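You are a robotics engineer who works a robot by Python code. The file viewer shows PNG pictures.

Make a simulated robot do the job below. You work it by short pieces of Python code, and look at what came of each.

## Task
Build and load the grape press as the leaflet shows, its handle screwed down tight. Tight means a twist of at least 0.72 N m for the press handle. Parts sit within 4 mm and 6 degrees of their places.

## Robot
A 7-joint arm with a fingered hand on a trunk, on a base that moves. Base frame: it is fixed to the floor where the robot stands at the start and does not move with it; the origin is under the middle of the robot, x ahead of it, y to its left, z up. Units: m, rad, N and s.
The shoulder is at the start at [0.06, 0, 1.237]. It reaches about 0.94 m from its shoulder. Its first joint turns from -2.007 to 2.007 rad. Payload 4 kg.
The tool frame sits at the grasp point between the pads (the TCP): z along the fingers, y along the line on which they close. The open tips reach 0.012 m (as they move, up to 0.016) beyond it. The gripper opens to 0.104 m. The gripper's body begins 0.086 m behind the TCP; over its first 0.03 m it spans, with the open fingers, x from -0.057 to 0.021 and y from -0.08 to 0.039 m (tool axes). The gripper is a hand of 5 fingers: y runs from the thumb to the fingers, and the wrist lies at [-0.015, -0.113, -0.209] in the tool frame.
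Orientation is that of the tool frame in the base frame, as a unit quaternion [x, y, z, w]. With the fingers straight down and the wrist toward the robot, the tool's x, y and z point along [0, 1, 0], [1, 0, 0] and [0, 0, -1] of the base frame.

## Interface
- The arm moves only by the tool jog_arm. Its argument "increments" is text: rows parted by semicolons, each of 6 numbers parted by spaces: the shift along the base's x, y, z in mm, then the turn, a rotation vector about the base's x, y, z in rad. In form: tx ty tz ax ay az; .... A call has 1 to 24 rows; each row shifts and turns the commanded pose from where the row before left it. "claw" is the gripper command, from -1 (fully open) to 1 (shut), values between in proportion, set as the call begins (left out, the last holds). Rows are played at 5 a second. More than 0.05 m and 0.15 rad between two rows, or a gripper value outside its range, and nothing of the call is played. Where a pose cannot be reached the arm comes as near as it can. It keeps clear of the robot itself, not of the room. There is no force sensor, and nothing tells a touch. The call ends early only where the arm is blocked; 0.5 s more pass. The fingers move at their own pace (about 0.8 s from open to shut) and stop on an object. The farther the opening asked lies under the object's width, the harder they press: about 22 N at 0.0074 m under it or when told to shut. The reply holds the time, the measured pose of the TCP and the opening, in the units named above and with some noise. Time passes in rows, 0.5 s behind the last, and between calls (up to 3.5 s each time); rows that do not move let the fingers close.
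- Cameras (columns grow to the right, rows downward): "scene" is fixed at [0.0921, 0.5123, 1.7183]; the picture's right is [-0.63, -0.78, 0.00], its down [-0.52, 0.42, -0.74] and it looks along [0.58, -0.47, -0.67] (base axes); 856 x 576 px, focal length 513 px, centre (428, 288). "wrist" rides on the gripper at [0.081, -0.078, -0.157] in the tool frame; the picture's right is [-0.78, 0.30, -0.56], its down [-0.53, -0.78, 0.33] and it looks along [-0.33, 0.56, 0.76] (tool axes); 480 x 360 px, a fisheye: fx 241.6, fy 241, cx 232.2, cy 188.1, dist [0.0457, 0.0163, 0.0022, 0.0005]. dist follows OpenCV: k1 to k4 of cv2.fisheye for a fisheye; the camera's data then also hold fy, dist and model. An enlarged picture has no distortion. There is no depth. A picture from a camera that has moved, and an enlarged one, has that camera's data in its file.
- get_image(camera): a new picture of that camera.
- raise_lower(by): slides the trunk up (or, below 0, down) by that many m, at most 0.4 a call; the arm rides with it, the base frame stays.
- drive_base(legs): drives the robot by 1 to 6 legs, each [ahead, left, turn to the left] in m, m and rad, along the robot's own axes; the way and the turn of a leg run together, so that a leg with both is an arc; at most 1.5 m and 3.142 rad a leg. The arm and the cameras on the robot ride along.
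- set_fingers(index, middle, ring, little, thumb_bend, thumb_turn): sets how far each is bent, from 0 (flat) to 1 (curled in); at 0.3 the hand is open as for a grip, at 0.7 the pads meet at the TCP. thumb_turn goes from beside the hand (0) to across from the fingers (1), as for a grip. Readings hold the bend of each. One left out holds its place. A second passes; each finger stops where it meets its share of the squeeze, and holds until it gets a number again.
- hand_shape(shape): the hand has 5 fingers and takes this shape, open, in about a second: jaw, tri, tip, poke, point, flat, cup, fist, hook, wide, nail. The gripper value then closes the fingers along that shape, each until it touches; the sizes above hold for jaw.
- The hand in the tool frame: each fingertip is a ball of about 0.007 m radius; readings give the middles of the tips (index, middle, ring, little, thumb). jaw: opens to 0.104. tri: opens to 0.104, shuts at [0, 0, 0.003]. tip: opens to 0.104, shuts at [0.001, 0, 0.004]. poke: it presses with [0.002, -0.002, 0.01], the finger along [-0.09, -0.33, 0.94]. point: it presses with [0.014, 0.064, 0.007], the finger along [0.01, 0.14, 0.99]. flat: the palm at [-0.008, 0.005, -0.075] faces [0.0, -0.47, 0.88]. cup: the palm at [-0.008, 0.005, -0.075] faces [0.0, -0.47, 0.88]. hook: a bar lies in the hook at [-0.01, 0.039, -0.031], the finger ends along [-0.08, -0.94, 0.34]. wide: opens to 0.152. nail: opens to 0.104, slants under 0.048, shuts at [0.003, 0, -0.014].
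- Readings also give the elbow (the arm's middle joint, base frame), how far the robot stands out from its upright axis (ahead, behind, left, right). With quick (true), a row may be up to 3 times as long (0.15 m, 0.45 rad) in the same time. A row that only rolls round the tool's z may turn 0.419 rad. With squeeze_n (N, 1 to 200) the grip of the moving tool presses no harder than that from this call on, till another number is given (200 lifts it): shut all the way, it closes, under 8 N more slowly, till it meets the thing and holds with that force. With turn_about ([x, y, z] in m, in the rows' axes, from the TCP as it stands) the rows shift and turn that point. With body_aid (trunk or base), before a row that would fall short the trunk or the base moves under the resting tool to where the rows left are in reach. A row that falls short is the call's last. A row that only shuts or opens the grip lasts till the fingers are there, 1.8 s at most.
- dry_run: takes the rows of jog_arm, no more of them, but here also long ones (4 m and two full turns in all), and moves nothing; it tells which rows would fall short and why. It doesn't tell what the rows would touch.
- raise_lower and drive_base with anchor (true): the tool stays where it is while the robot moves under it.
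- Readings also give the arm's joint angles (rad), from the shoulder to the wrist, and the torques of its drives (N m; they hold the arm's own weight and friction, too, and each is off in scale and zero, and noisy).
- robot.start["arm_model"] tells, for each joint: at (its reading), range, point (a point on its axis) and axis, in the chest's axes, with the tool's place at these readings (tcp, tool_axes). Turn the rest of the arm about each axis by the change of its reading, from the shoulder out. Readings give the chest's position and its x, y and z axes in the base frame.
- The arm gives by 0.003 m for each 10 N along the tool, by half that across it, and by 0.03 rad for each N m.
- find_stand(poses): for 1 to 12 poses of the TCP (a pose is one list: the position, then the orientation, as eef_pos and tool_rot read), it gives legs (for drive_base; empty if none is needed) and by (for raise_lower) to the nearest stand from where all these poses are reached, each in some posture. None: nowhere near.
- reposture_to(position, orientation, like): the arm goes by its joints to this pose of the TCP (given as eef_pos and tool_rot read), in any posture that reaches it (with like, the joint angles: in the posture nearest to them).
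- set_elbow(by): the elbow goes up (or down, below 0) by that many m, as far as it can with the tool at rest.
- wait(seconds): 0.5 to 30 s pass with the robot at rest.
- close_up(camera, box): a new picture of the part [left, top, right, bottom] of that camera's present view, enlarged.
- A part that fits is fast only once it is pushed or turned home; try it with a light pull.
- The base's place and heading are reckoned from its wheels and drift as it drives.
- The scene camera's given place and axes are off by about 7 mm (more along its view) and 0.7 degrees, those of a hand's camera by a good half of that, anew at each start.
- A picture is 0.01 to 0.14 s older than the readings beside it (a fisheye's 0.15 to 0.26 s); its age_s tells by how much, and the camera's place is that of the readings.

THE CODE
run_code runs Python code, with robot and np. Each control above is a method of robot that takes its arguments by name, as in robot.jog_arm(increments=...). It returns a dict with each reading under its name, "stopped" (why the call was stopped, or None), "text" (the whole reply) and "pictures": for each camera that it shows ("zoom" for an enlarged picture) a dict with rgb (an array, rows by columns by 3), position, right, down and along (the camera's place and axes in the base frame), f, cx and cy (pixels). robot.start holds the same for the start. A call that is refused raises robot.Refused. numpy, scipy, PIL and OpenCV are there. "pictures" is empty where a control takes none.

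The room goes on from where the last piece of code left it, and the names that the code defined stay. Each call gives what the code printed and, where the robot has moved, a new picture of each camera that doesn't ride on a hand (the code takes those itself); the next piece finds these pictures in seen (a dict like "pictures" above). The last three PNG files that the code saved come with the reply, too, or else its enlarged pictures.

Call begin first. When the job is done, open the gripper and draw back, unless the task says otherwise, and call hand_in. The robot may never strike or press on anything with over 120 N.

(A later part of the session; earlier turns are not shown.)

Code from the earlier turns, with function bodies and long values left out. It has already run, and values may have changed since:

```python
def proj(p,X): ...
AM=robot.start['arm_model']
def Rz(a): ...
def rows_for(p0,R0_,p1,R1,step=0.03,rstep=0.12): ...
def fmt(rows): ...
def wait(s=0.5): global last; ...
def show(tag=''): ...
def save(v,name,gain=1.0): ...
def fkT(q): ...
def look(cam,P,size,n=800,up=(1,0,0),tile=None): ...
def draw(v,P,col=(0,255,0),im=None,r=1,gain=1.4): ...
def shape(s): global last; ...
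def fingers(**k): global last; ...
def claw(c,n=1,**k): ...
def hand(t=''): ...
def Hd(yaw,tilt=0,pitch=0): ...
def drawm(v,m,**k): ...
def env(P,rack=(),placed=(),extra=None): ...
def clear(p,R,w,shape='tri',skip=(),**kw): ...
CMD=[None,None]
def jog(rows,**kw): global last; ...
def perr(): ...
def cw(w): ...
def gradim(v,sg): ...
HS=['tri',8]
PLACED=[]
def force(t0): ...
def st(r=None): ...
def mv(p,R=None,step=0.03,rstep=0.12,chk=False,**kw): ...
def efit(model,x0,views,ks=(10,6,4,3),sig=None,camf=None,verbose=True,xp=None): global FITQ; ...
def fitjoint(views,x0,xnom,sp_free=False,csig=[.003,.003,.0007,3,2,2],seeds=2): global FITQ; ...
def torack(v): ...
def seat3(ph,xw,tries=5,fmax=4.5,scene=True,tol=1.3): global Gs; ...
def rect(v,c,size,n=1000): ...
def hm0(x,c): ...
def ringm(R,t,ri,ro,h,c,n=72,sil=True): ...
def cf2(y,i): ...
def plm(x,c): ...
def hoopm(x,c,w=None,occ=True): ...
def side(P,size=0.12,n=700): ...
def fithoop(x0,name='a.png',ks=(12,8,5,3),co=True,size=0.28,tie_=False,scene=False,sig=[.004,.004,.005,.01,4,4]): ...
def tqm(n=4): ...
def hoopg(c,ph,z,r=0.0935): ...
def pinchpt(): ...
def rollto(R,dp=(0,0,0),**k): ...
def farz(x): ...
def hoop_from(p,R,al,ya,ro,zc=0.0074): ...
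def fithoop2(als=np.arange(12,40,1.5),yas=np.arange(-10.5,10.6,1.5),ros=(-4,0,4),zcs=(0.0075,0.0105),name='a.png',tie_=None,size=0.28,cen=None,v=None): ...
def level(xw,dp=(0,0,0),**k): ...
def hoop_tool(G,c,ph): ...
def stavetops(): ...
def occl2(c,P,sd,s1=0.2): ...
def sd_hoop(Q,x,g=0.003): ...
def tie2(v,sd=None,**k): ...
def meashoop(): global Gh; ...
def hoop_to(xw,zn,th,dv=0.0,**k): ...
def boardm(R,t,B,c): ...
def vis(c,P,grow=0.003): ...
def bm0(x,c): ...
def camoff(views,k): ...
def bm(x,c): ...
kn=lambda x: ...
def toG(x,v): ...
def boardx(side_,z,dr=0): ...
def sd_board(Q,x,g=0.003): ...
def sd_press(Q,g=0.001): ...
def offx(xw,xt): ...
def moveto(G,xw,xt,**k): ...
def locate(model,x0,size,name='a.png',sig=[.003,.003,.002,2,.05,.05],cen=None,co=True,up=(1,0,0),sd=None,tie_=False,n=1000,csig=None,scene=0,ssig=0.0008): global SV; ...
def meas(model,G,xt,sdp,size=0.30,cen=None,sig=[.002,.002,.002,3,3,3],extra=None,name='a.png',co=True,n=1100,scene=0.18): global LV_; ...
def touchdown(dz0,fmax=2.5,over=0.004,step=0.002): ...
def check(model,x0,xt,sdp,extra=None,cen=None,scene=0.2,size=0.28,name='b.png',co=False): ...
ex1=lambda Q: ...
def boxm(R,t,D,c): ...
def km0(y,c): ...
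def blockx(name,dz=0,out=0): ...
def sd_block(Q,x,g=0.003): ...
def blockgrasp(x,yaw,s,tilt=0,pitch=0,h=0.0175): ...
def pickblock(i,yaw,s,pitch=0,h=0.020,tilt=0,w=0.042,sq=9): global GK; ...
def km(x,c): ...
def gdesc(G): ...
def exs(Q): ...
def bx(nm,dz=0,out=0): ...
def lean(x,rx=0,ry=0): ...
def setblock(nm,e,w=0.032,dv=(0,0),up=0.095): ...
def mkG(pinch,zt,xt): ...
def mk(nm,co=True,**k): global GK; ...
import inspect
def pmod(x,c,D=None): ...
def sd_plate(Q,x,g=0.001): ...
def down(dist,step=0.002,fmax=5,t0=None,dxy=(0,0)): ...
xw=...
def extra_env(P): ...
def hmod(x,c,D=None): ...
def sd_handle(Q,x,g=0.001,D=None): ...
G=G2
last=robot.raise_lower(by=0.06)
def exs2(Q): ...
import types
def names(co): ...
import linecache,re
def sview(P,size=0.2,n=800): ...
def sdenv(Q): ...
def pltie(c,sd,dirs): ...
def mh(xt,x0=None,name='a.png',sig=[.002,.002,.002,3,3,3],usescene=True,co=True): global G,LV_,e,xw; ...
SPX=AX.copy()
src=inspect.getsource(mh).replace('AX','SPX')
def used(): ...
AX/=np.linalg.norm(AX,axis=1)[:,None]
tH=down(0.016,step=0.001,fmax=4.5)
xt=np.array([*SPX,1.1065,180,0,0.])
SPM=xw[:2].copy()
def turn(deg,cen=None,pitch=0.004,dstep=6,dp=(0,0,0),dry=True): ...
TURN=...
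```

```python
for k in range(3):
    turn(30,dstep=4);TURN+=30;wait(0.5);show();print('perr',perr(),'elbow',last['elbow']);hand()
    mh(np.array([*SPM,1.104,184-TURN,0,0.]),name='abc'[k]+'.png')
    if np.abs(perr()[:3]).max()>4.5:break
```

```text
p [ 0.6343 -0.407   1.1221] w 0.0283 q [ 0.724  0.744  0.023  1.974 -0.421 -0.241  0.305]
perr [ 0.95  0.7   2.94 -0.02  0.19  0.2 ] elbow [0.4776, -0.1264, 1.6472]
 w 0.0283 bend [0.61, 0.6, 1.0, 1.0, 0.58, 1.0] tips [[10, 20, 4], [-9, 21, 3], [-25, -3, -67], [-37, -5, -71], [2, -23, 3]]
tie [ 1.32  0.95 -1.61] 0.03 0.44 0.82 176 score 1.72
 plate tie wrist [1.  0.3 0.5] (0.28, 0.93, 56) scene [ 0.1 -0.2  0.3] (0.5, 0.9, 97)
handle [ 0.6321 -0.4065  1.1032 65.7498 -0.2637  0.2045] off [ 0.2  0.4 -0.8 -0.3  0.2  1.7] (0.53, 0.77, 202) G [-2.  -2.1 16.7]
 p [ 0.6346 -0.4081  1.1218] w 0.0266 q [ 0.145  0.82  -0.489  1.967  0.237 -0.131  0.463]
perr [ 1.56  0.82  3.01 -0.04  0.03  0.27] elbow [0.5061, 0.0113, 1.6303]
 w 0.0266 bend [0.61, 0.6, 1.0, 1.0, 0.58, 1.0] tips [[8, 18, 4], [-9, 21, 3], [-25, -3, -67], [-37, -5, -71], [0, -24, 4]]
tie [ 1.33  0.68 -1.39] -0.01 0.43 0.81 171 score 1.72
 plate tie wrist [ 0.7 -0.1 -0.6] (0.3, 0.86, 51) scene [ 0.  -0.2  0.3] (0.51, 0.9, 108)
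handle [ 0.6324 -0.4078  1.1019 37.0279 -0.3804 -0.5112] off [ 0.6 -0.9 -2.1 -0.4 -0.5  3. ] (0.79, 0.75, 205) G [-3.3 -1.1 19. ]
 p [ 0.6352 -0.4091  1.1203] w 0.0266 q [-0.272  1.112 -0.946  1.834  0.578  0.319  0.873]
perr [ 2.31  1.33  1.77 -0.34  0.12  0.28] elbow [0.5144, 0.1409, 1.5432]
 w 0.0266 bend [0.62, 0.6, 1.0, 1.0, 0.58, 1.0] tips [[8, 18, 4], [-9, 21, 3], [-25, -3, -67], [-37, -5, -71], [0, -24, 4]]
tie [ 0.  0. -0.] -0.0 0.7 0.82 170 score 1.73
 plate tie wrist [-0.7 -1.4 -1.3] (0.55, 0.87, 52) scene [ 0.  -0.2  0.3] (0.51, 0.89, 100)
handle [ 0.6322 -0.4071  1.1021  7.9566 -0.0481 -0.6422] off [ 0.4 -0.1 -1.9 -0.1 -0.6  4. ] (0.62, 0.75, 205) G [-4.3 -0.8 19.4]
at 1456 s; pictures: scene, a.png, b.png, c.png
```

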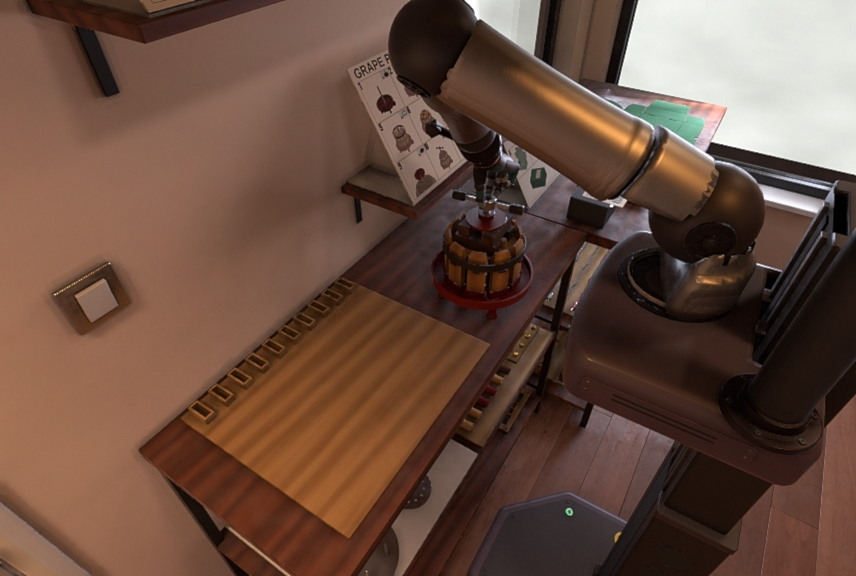

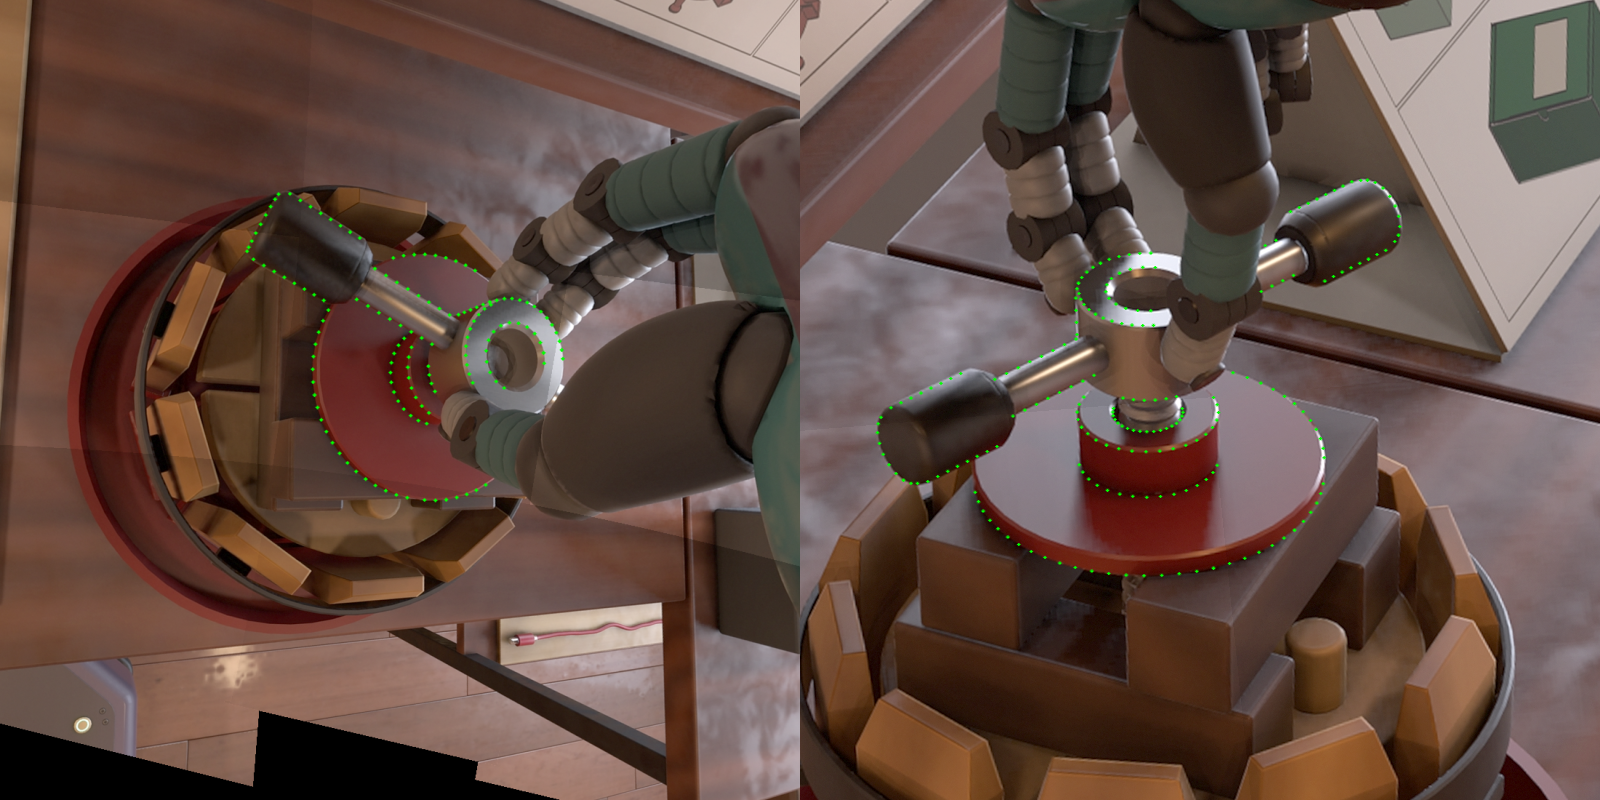

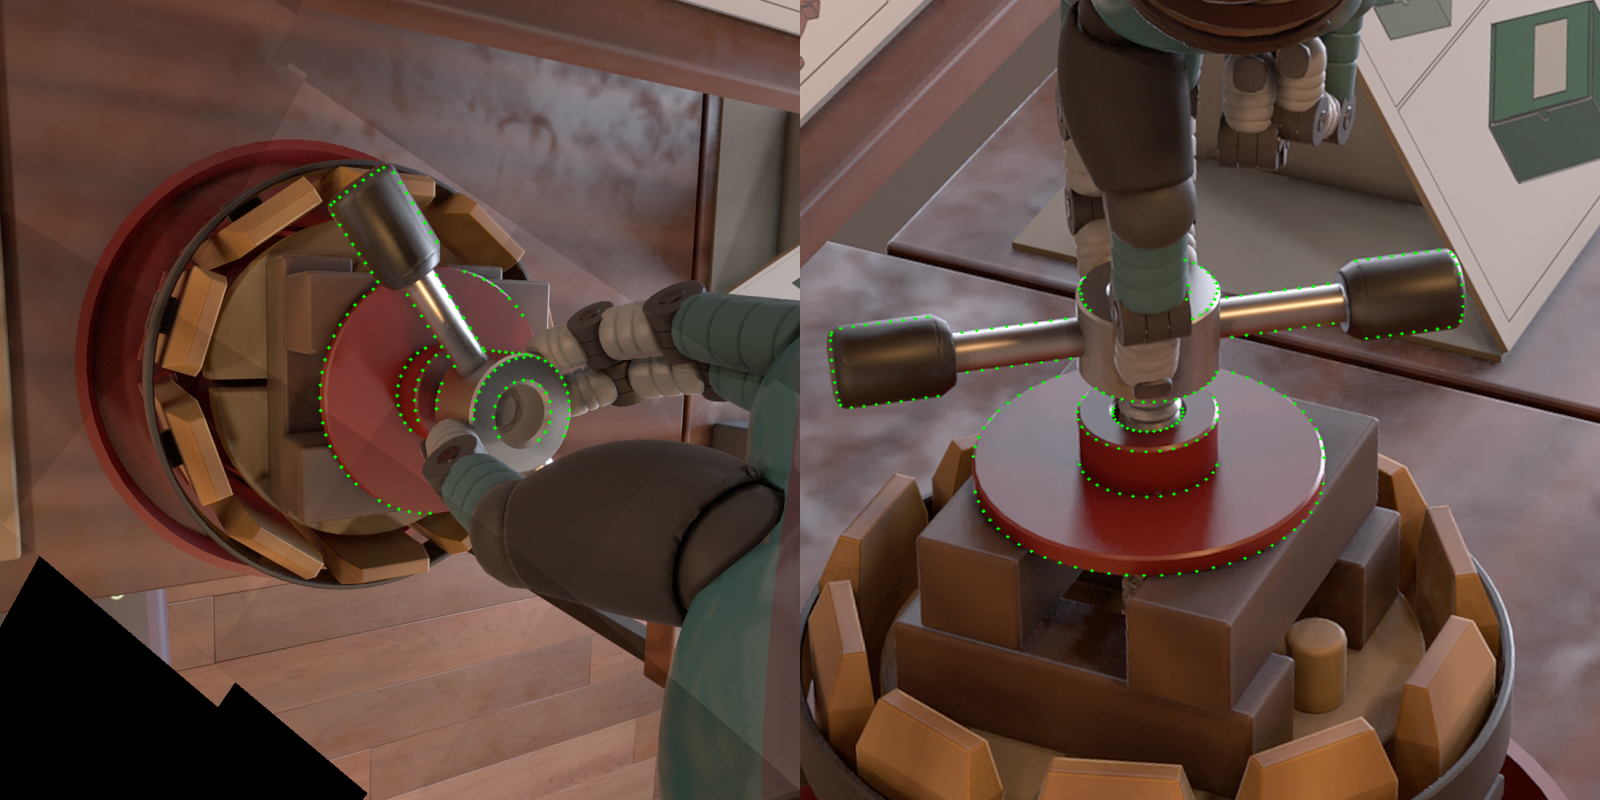

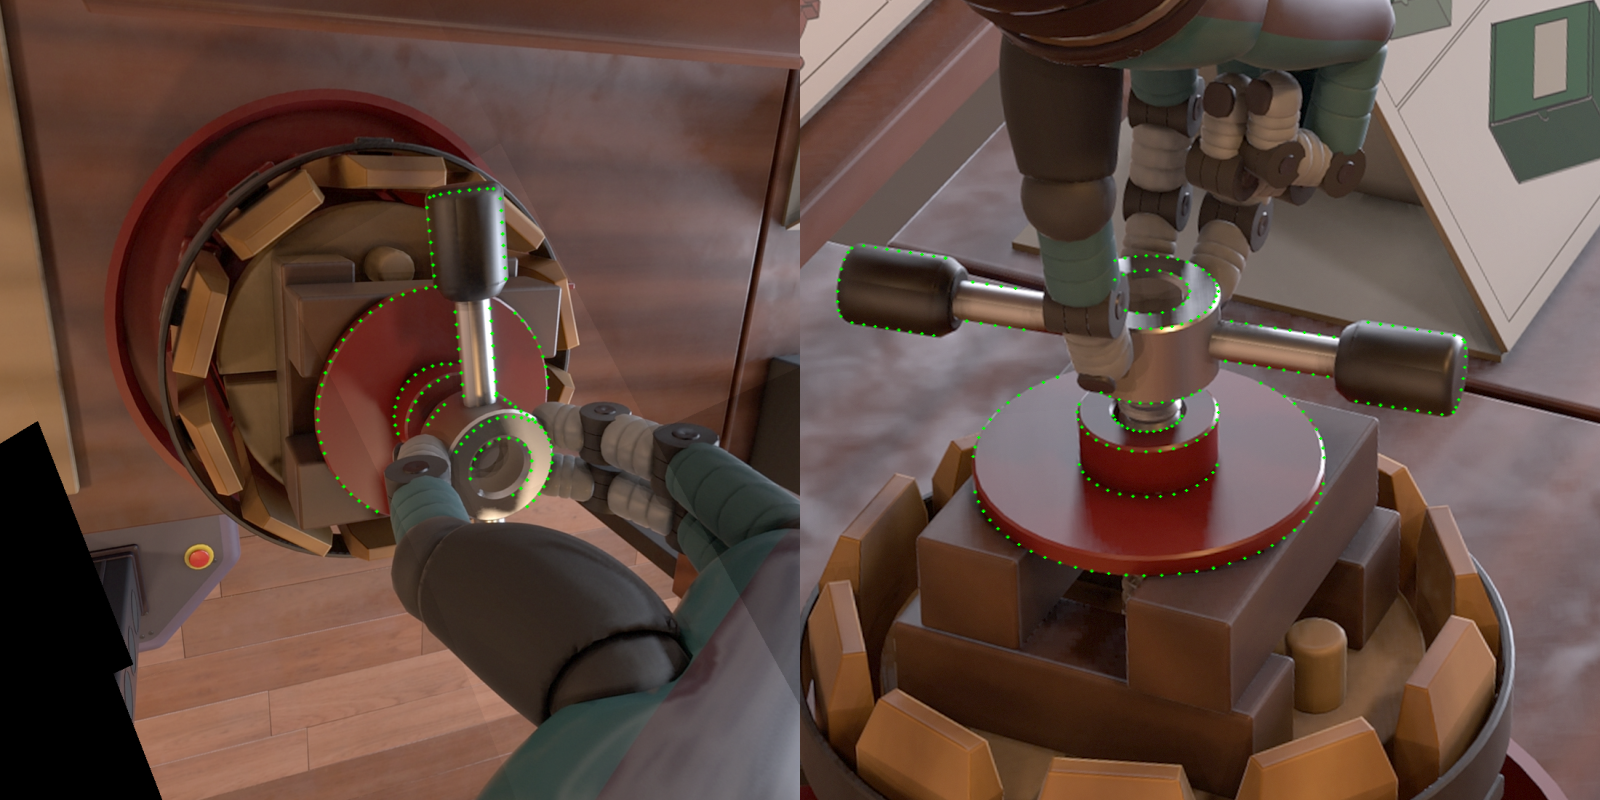

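```python
t1=tqm(3)[0]
for k in range(4):
    mv(CMD[0]+[0,0,0.0015]);wait(0.5);print((k+1)*1.5,force(t1).round(1),perr()[:3])
mh(np.array([*SPM,1.102,8,0,0.]),x0=xw)
mv(CMD[0]+[0,0,-0.0035]);wait(0.5);print(force(t1).round(1))
```

```text
1.5 [ 1.1 -1.2 -2.9] [1.6  1.84 1.91]
3.0 [ 1.5 -2.3 -6.4] [1.53 1.98 0.74]
4.5 [  2.3  -3.3 -11.2] [ 0.87  2.79 -0.13]
6.0 [  2.7  -3.3 -12. ] [ 0.76  2.82 -1.52]
tie [ 1.77 -1.51 -1.42] 0.07 0.4 0.82 176 score 1.74
 plate tie wrist [ 0.7 -0.6 -0.7] (0.44, 0.77, 52) scene [ 0.  -0.2  0.3] (0.49, 0.92, 100)
handle [ 0.6325 -0.4081  1.1015  7.7781 -0.5774 -0.7128] off [ 0.7 -1.1 -0.5 -0.6 -0.7 -0.2] (0.55, 0.79, 212) G [-2.8 -0.6 20.6]
[ 2.4 -2.8 -6.6]
at 1462 s; pictures: scene, a.png
```

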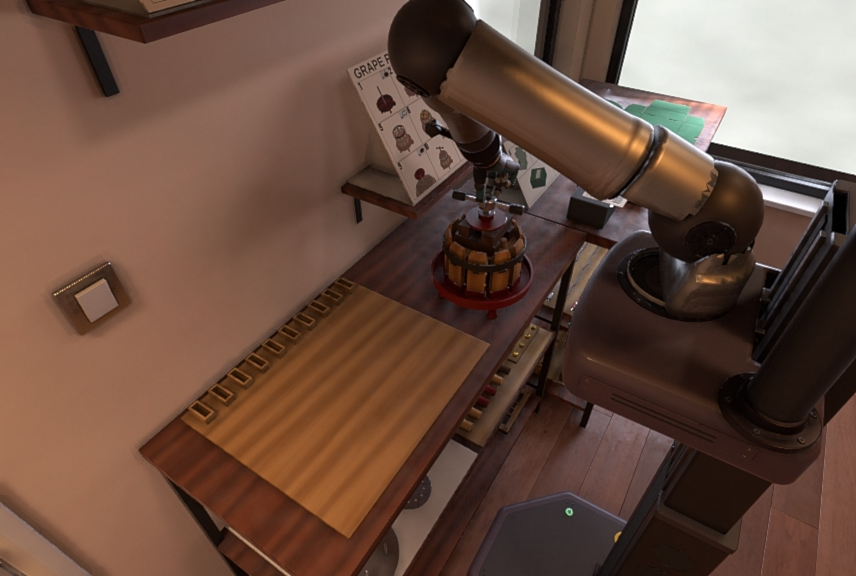

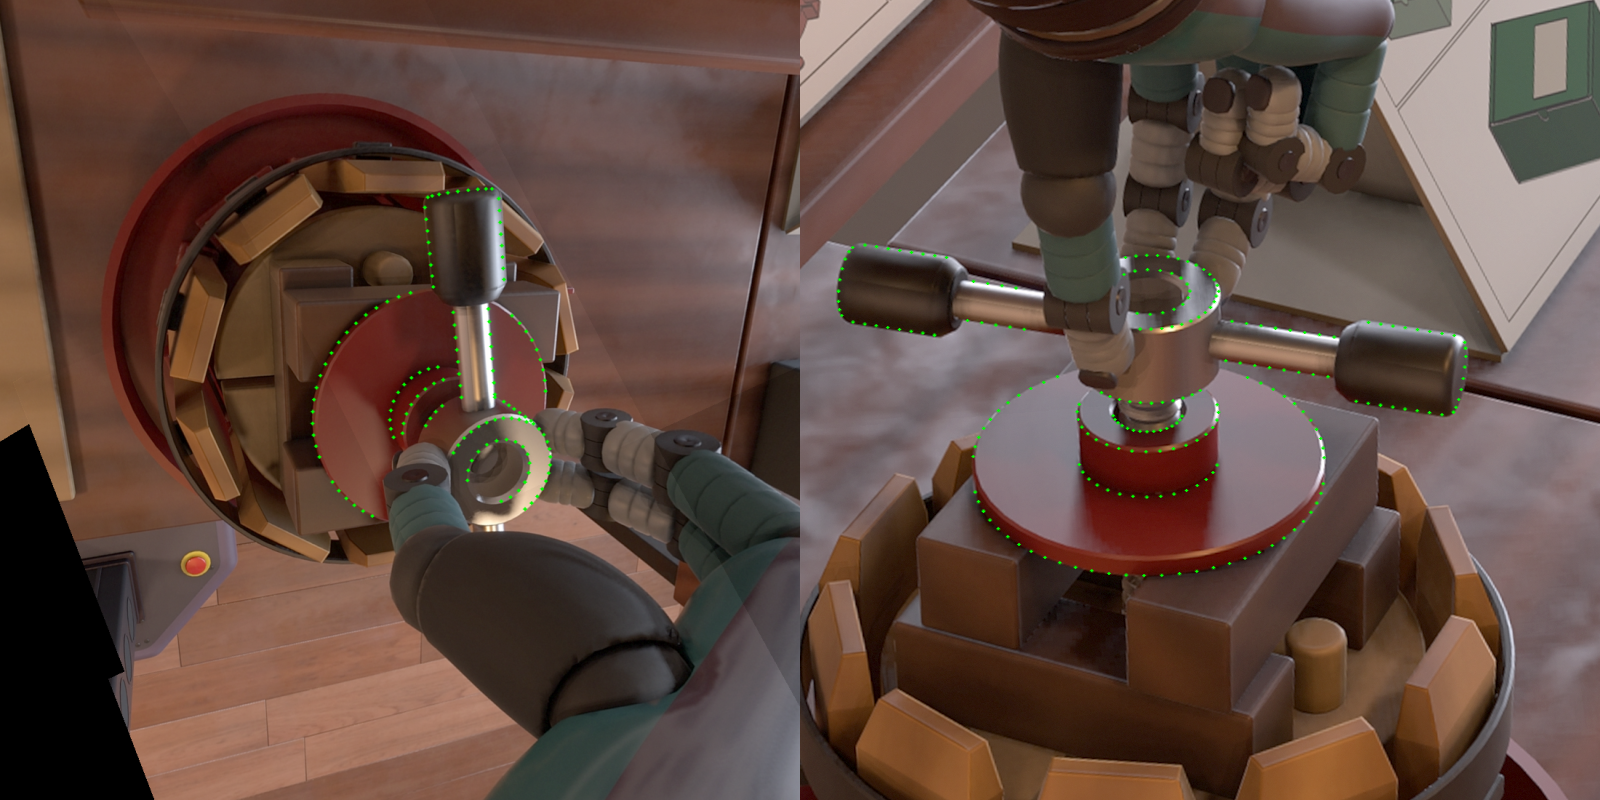

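```python
XHN=xw.copy();XHN[:2]=SPM+[0.0003,-0.0003];XHN[2]=1.102;XHN[4:]=0
mv(CMD[0]+[-0.0008,0.0008,-0.001])
claw(cw(0.05),3);HS[:]=['tri',50];hand()
_ee2=extra_env
def extra_env(P):
    D=_ee2(P);D['handle']=sd_handle(P,XHN,0);return D
mv(CMD[0]+[0,0,0.02],step=0.007);mv(CMD[0]+[0,0,0.045],step=0.015);wait(0.5)
mh(XHN,x0=XHN,sig=[.001,.001,.002,3,.3,.3])
shape('point');wait(0.5);hand();show()
save(side(st()[0]+[0,0,0.02],0.25,900),'b.png',1.4)
save(robot.get_image(camera='wrist')['pictures']['wrist']['rgb'],'c.png',1.4)
```

```text
w 0.0506 bend [0.5, 0.5, 0.95, 0.96, 0.52, 1.0] tips [[8, 32, 4], [-9, 34, 4], [-26, -7, -57], [-36, -8, -62], [0, -33, 3]]
tie [ 2.61 -0.67 -0.67] 0.03 0.49 0.81 206 score 1.75
 plate tie wrist [ 0.2 -0.8 -0.8] (0.76, 0.84, 58) scene [ 0.  -0.2  0.3] (0.52, 0.88, 104)
handle [ 0.6326 -0.4076  1.1018  7.779  -0.5691 -0.6464] off [ 0.5 -0.4 -0.2 -0.6 -0.6  0. ] (0.63, 0.77, 259) G [-3.7 -3.4 84.3]
 w 0.0001 bend [0.29, 1.0, 1.0, 1.0, 0.98, 0.87] tips [[14, 63, 0], [-9, -6, -57], [-25, -11, -62], [-37, -10, -67], [18, 29, -26]]
 p [ 0.6316 -0.4102  1.1858] w 0.0001 q [-0.342  0.995 -1.072  1.854  0.506  0.438  0.853]
at 1470 s; pictures: scene, a.png, b.png, c.png
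```

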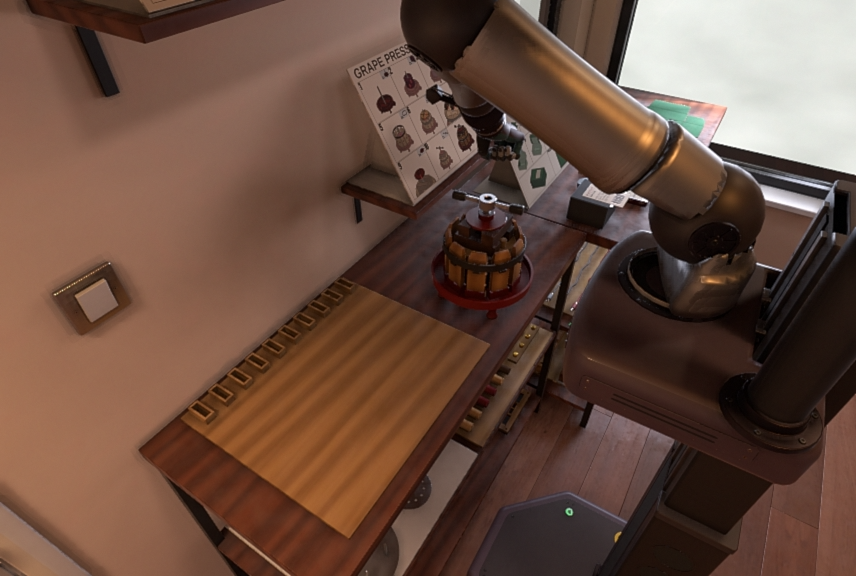

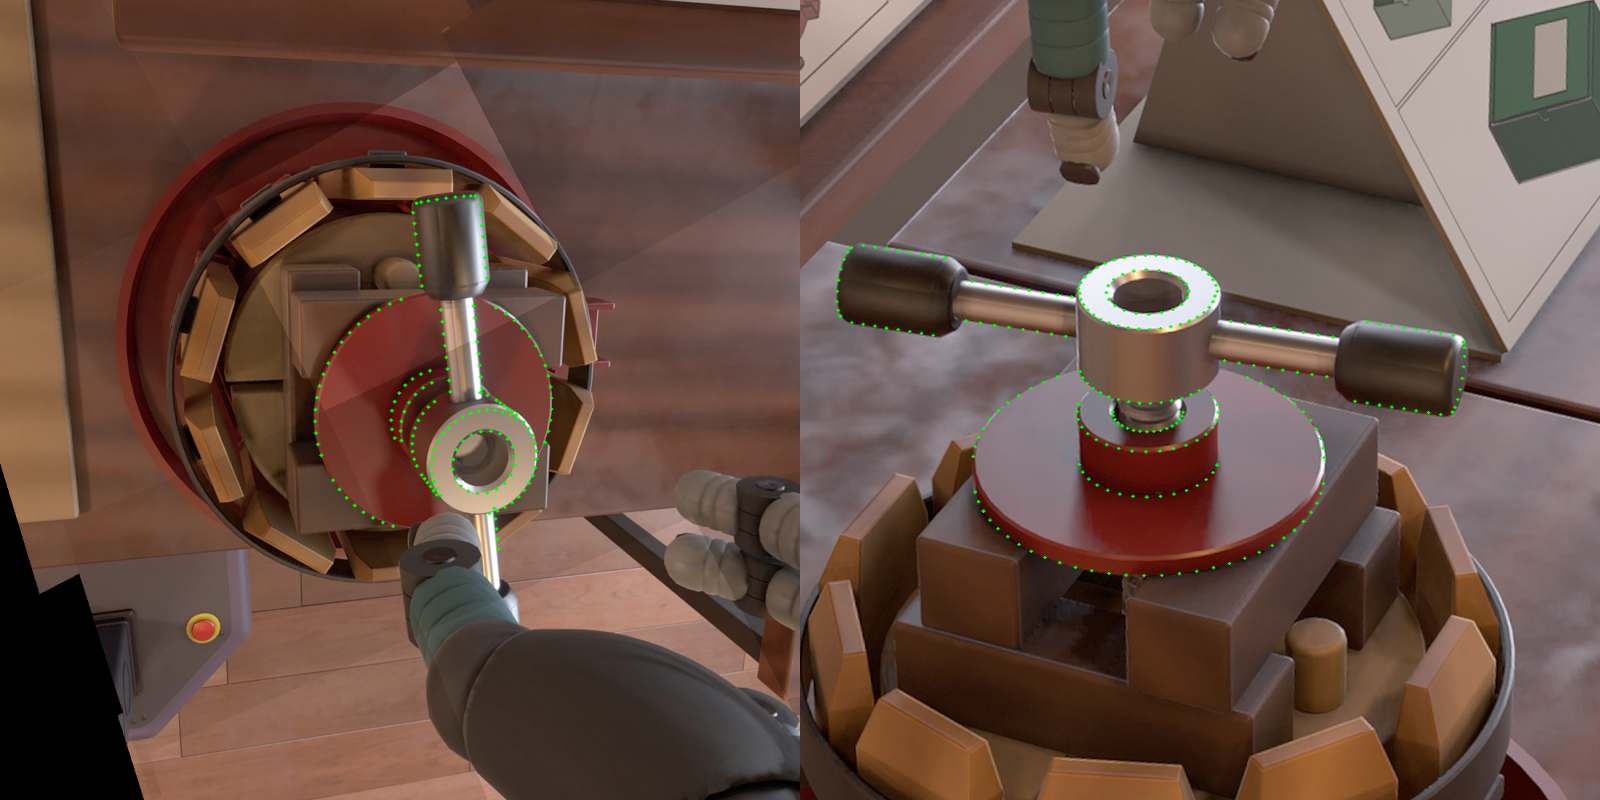

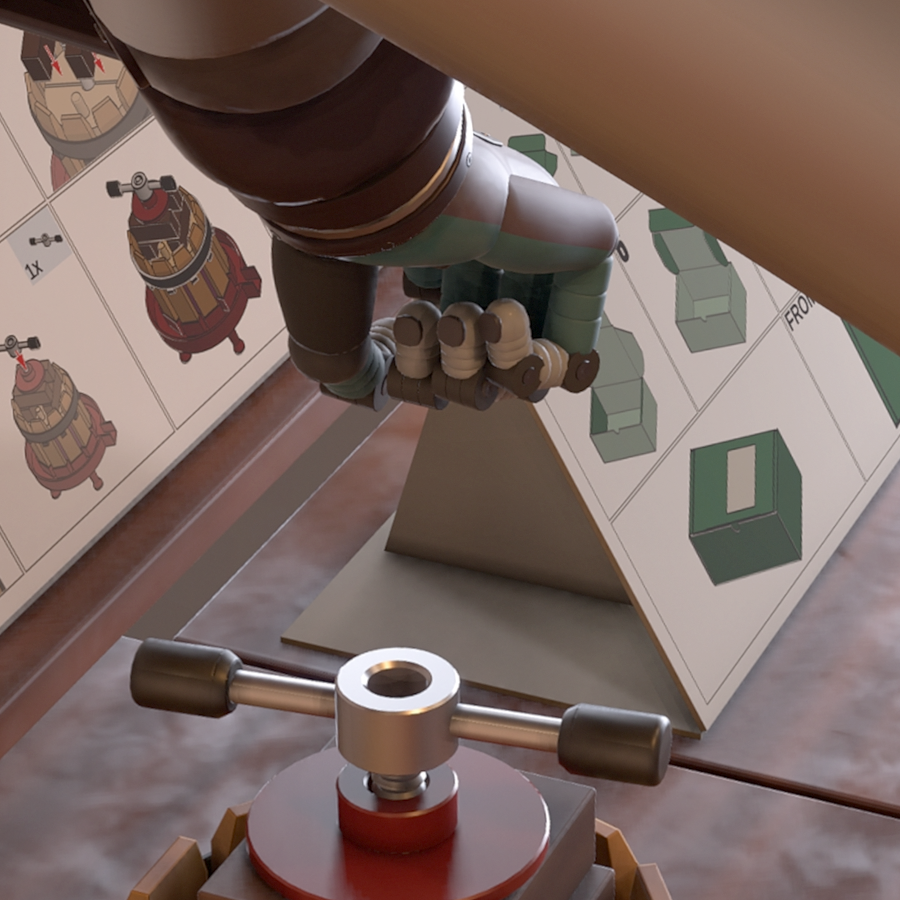

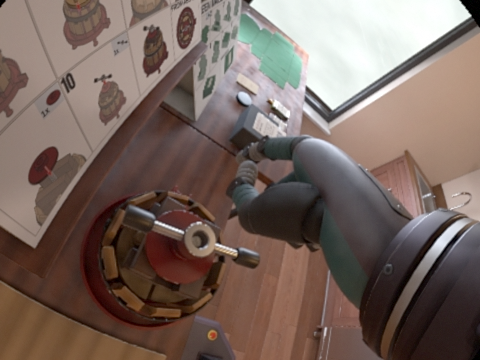

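```python
XHN=np.array([0.6324,-0.4074,1.1018,7.8,0,0.]);SPM=XHN[:2].copy()
fingers(thumb_bend=0.3);hand();fingers(thumb_turn=0.0,thumb_bend=0.45);wait(0.5);hand()
TIP=np.mean([np.array(wait(0.5)['fingertips'])[0] for k in range(3)],0);print(TIP)
RC=Hd(-100,0,12);RCR=0.036
def fpose(phi,z,r=None):
    r=RCR if r is None else r
    return np.array([SPM[0]+r*np.cos(np.radians(phi)),SPM[1]+r*np.sin(np.radians(phi)),z])-RC@TIP,RC
print([ (ph,clear(*fpose(ph,1.093),104,placed=PLACED,extra=extra_env,skip=('handle','spindle','plate','blkF','blkN','blkL','blkR','knobF','knobN','boards','hoop','grape'))) for ph in(0,90,180,270)])
mv(*fpose(90,1.16),step=0.015,rstep=0.06,chk=True);wait(0.5);show();print(perr(),last['elbow'])
s=sview([*SPM,1.14],0.22,900);p,R=st();save(draw(s,[p+R@TIP],r=3),'a.png')
v=look('wrist',[*SPM,1.13],0.22,900);save(draw(v,[p+R@TIP],r=3),'b.png')
```

```text
w 0.083 bend [0.29, 1.0, 1.0, 1.0, 0.36, 0.9] tips [[14, 63, 0], [-9, -7, -58], [-24, -10, -62], [-37, -10, -67], [18, -35, 5]]
 w 0.0917 bend [0.29, 1.0, 1.0, 1.0, 0.43, 0.9] tips [[14, 63, 0], [-9, -7, -58], [-24, -10, -62], [-37, -10, -67], [31, -42, -1]]
[0.0144 0.0629 0.    ]
[(0, (0.0615, 'st0', 'index')), (90, (0.0508, 'st108', 'middle')), (180, (0.0468, 'st180', 'middle')), (270, (0.0589, 'st-144', 'middle'))]
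 p [ 0.6285 -0.3081  1.1744] w 0.0948 q [-0.471  0.932 -1.052  1.883  0.55   0.684  1.009]
[-0.44  0.18  1.3   0.03  0.38  0.17] [0.4521, 0.1647, 1.5985]
at 1477 s; pictures: scene, a.png, b.png
```

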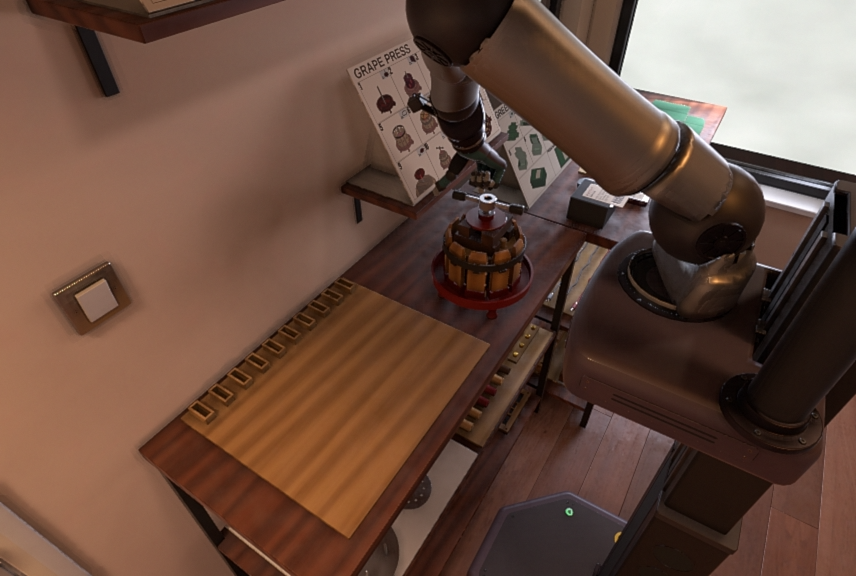

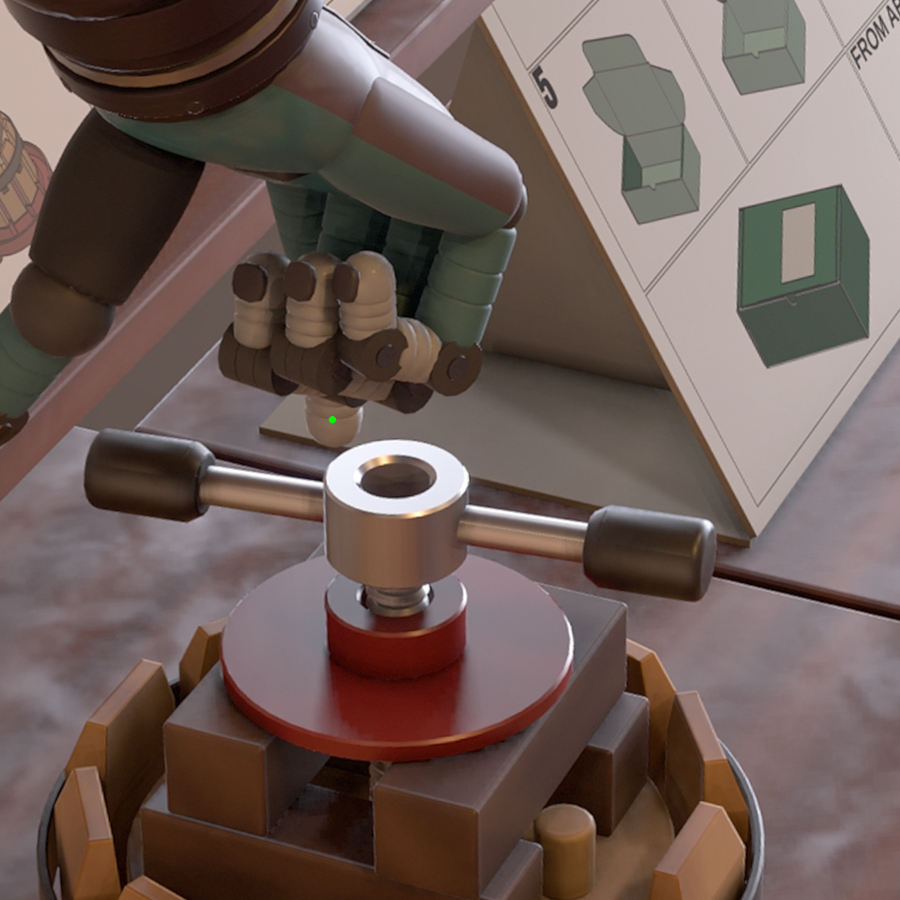

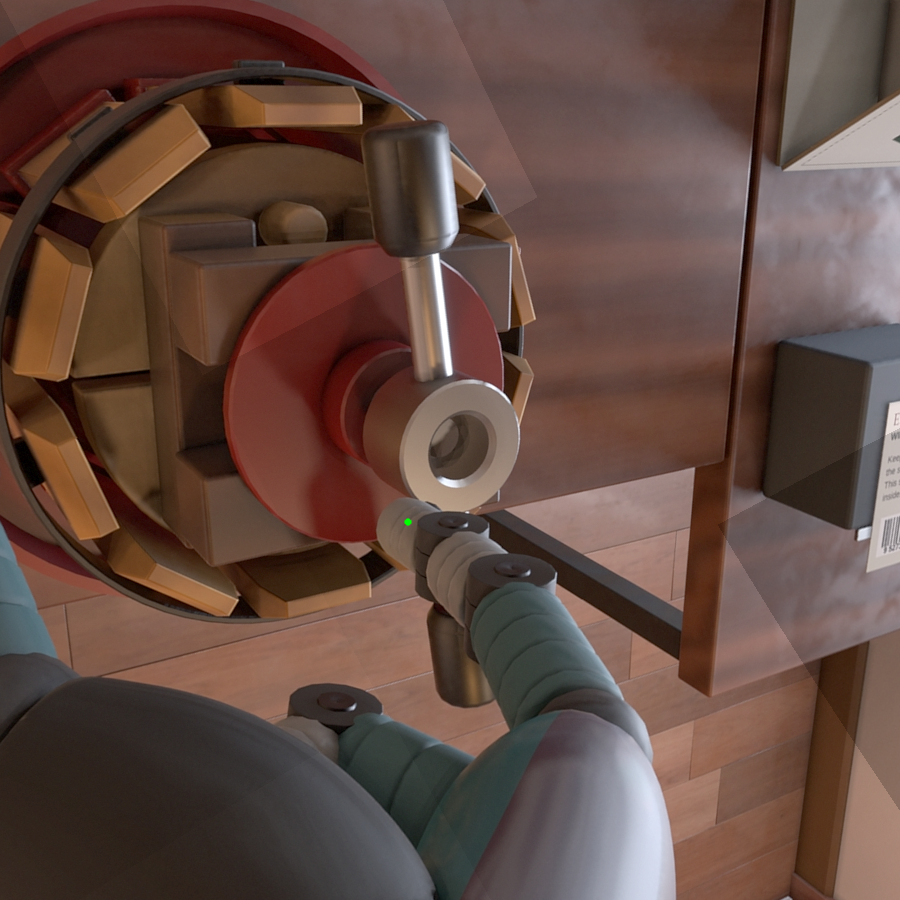

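```python
hand()
fingers(thumb_turn=0.0);hand();wait(1.0);hand()
fingers(thumb_bend=0.2,thumb_turn=0.0);wait(1.0);hand();print(last['text'][:600])
s=sview([*SPM,1.16],0.3,900);p,R=st();save(draw(s,p+np.array(last['fingertips'])@R.T,r=3),'a.png')
```

```text
w 0.0948 bend [0.29, 1.0, 1.0, 1.0, 0.43, 0.77] tips [[14, 63, 0], [-9, -7, -58], [-24, -10, -62], [-37, -10, -67], [50, -41, -8]]
 w 0.0968 bend [0.29, 1.0, 1.0, 1.0, 0.41, 0.71] tips [[14, 63, 0], [-9, -7, -58], [-24, -10, -62], [-37, -10, -67], [57, -40, -12]]
 w 0.0982 bend [0.29, 1.0, 1.0, 1.0, 0.41, 0.68] tips [[14, 63, 0], [-9, -7, -58], [-24, -10, -62], [-37, -10, -67], [61, -39, -14]]
 w 0.132 bend [0.29, 1.0, 1.0, 1.0, 0.22, 0.36] tips [[14, 63, 0], [-9, -7, -58], [-24, -10, -62], [-37, -10, -67], [89, -57, -42]]
time: 1481.7
eef_pos: [0.6949, -0.0881, 1.1742]
tool_rot: [0.992, 0.078, -0.012, -0.103]
gripper_width: 0.132
shape: fingers
bend: [0.29, 1.0, 1.0, 1.0, 0.22, 0.36]
fingertips: [[0.0144, 0.0629, 0.0], [-0.009, -0.0068, -0.0583], [-0.0238, -0.0105, -0.0622], [-0.0366, -0.0103, -0.0667], [0.0889, -0.0571, -0.0423]]
joint angles: [-0.471, 0.932, -1.052, 1.883, 0.55, 0.684, 1.009]
joint torques: [-0.53, -15.48, -5.61, -3.67, -0.33, -0.49, -0.17]
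elbow: [0.4521, 0.1647, 1.5985]
trunk travel left (down, up): [-0.969, 0.021]
robot x, y, heading: [0.2027, -0.0588, 0.34]
stands out: [0.563, 0.276, 0.27
at 1482 s; pictures: scene, a.png
```

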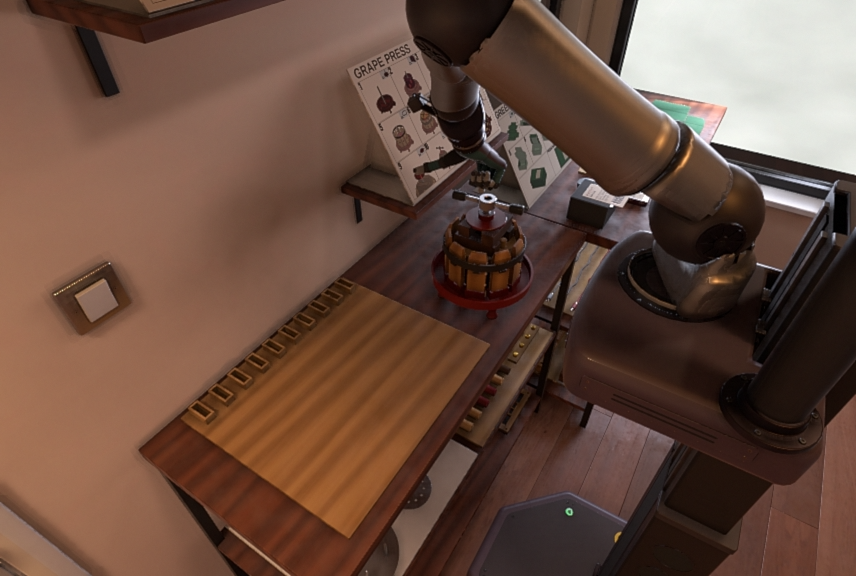

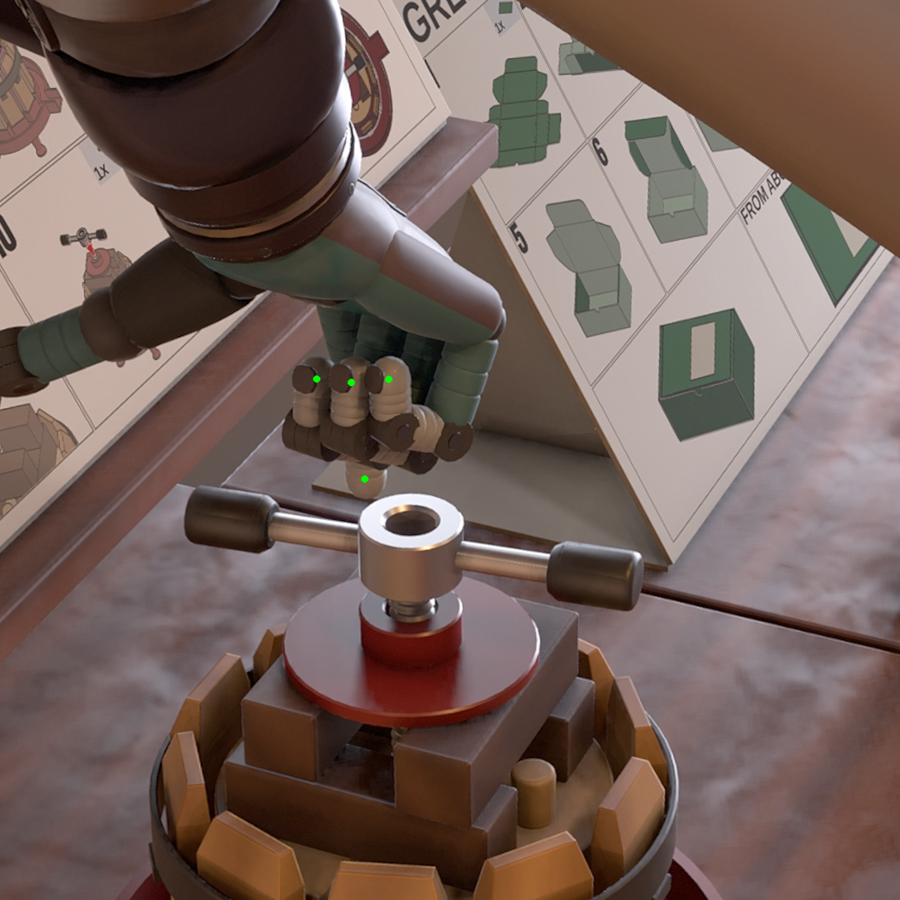

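```python
fingers(thumb_bend=0.35,thumb_turn=0.0)
for k in range(4):wait(2.0);hand()
TH=np.array(last['fingertips'])[4]
for ph in range(0,360,45):
    p,R=fpose(ph,1.093);D=env(np.array([p+R@TH,p+R@[0.081,-0.078,-0.157]]),placed=PLACED,extra=extra_env)
    print(ph,(p+R@TH).round(3),sorted([(round(float(d[0]),3),k) for k,d in D.items()])[:2],'cam',sorted([(round(float(d[1]),3),k) for k,d in D.items()])[:1])
```

```text
w 0.1336 bend [0.29, 1.0, 1.0, 1.0, 0.34, 0.01] tips [[14, 63, 0], [-9, -7, -58], [-24, -10, -62], [-37, -10, -67], [108, -23, -78]]
 w 0.1337 bend [0.29, 1.0, 1.0, 1.0, 0.34, 0.01] tips [[14, 63, 0], [-9, -7, -58], [-24, -10, -62], [-37, -10, -67], [108, -23, -78]]
 w 0.1337 bend [0.29, 1.0, 1.0, 1.0, 0.34, 0.01] tips [[14, 63, 0], [-9, -7, -58], [-24, -10, -62], [-37, -10, -67], [108, -23, -78]]
 w 0.1337 bend [0.29, 1.0, 1.0, 1.0, 0.34, 0.01] tips [[14, 63, 0], [-9, -7, -58], [-24, -10, -62], [-37, -10, -67], [108, -23, -78]]
0 [ 0.772 -0.357  1.187] [(0.039, 'leaflet'), (0.086, 'shelf')] cam [(0.101, 'leaflet')]
45 [ 0.761 -0.331  1.187] [(0.049, 'leaflet'), (0.086, 'shelf')] cam [(0.11, 'leaflet')]
90 [ 0.736 -0.321  1.187] [(0.071, 'leaflet'), (0.088, 'shelf')] cam [(0.132, 'leaflet')]
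135 [ 0.71  -0.331  1.187] [(0.089, 'handle'), (0.093, 'leaflet')] cam [(0.154, 'leaflet')]
180 [ 0.7   -0.357  1.187] [(0.075, 'handle'), (0.1, 'shelf')] cam [(0.163, 'leaflet')]
225 [ 0.71  -0.382  1.187] [(0.066, 'handle'), (0.092, 'leaflet')] cam [(0.154, 'leaflet')]
270 [ 0.736 -0.393  1.187] [(0.069, 'handle'), (0.07, 'leaflet')] cam [(0.132, 'leaflet')]
315 [ 0.761 -0.382  1.187] [(0.048, 'leaflet'), (0.083, 'handle')] cam [(0.11, 'leaflet')]
at 1491 s; pictures: scene
```

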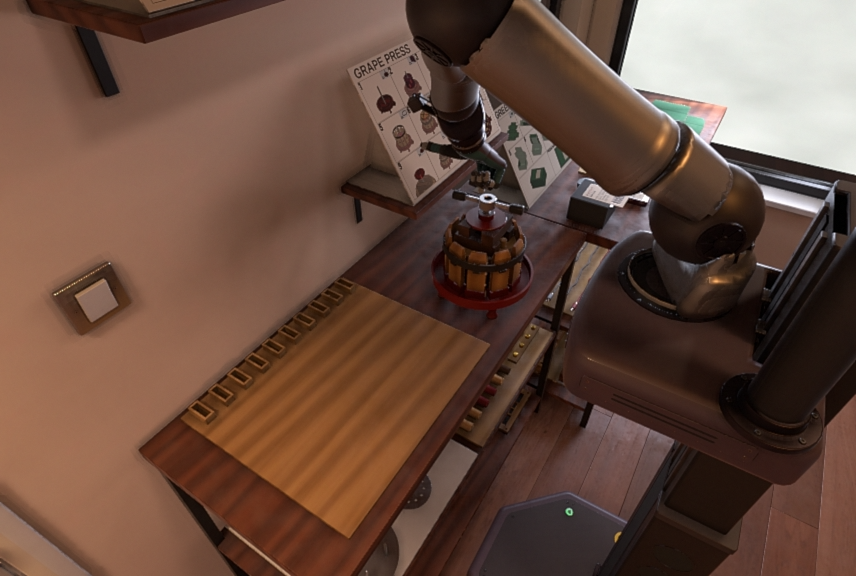

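```python
fingers(thumb_bend=0.58);wait(1.5);hand()
PH=90.;ZF=1.1075
t0=tqm(2)[0]
mv(*fpose(PH,1.13),step=0.015);print(force(t0).round(1))
mv(*fpose(PH,ZF),step=0.008);print(force(t0).round(1),perr());wait(0.5)
def crank(deg,dstep=7.5):
    global PH,ZF
    n=int(np.ceil(abs(deg)/dstep));rows=[];prev=tuple(CMD)
    for k in range(1,n+1):
        b=fpose(PH-deg*k/n,ZF-0.004*deg*k/n/360);rows+=rows_for(*prev,*b,0.045,0.14);prev=b
    d=robot.dry_run(increments=fmt(rows[:24]))['text']
    if not d.startswith('every'):raise Exception(d)
    jog(rows);PH-=deg;ZF-=0.004*deg/360
def hs(yaw0,z0,name='a.png',rng_=25):
    """handle yaw and height from the scene camera alone"""
    global XHN
    s=sview([*SPM,1.10]);s['uh']=1.;s['sd']=None;best=(-9,)
    J=gradim(s,3)
    for yw in np.arange(yaw0-rng_,yaw0+rng_+0.1,1.0):
        for z in z0+np.arange(-0.003,0.0031,0.0005):
            P,T,w=hmod([*SPM,z,yw,0,0],s);k=w>0;uv=proj(s,P[k]);d=proj(s,P[k]+1e-4*T[k])-uv;d/=np.linalg.norm(d,axis=1)[:,None]
            j=J[np.clip(uv[:,1].round().astype(int),0,799),np.clip(uv[:,0].round().astype(int),0,799)]
            aa=j[:,0]*d[:,1]**2-2*j[:,1]*d[:,0]*d[:,1]+j[:,2]*d[:,0]**2;best=max(best,((2*aa-j[:,0]-j[:,2]).mean(),z,yw))
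    yy=efit(lambda y,c:hmod([*SPM,y[0],y[1],0,0],c),np.array(best[1:]),[s],ks=(5,3),sig=[.002,3],verbose=False)
    XHN=np.array([*SPM,yy[0],yy[1],0,0]);print('handle z %.4f yaw %.1f'%tuple(yy),FITQ)
    p,R=st();im=drawm(s,hmod(XHN,s));im=draw(s,p+np.array(last['fingertips'])@R.T,col=(255,0,255),im=im,r=3)
    if name:save(im,name)
    return im
i1=hs(7.8,1.1018,None)
crank(135);wait(0.5);hand();print(perr(),force(t0).round(1));show()
i2=hs(PH-19.5,1.101,None);save(np.hstack([i1,i2]),'a.png')
save(look('wrist',[*SPM,1.10],0.22,800),'b.png',1.3)
```

```text
w 0.123 bend [0.29, 1.0, 1.0, 1.0, 0.33, 0.02] tips [[14, 63, 0], [-9, -7, -58], [-24, -10, -62], [-37, -10, -67], [104, -12, -73]]
[-0.5  0.5  1.3]
[-0.3  0.5  0.9] [ 1.36  0.18  1.29 -0.03  0.41  0.09]
handle z 1.1023 yaw 7.1 (0.81, 0.68, 140)
 w 0.1213 bend [0.32, 1.0, 1.0, 1.0, 0.33, 0.02] tips [[14, 58, 2], [-9, -7, -58], [-24, -10, -62], [-37, -10, -67], [104, -12, -73]]
[ 3.15  2.77  1.42 -0.05  0.3   0.41] [ 2.5  2.  -4.6]
 p [ 0.6575 -0.367   1.1205] w 0.1213 q [-0.225  1.073 -0.911  1.707  0.602  0.616  0.944]
handle z 1.1014 yaw -53.0 (0.89, 0.73, 151)
at 1501 s; pictures: scene, a.png, b.png
```

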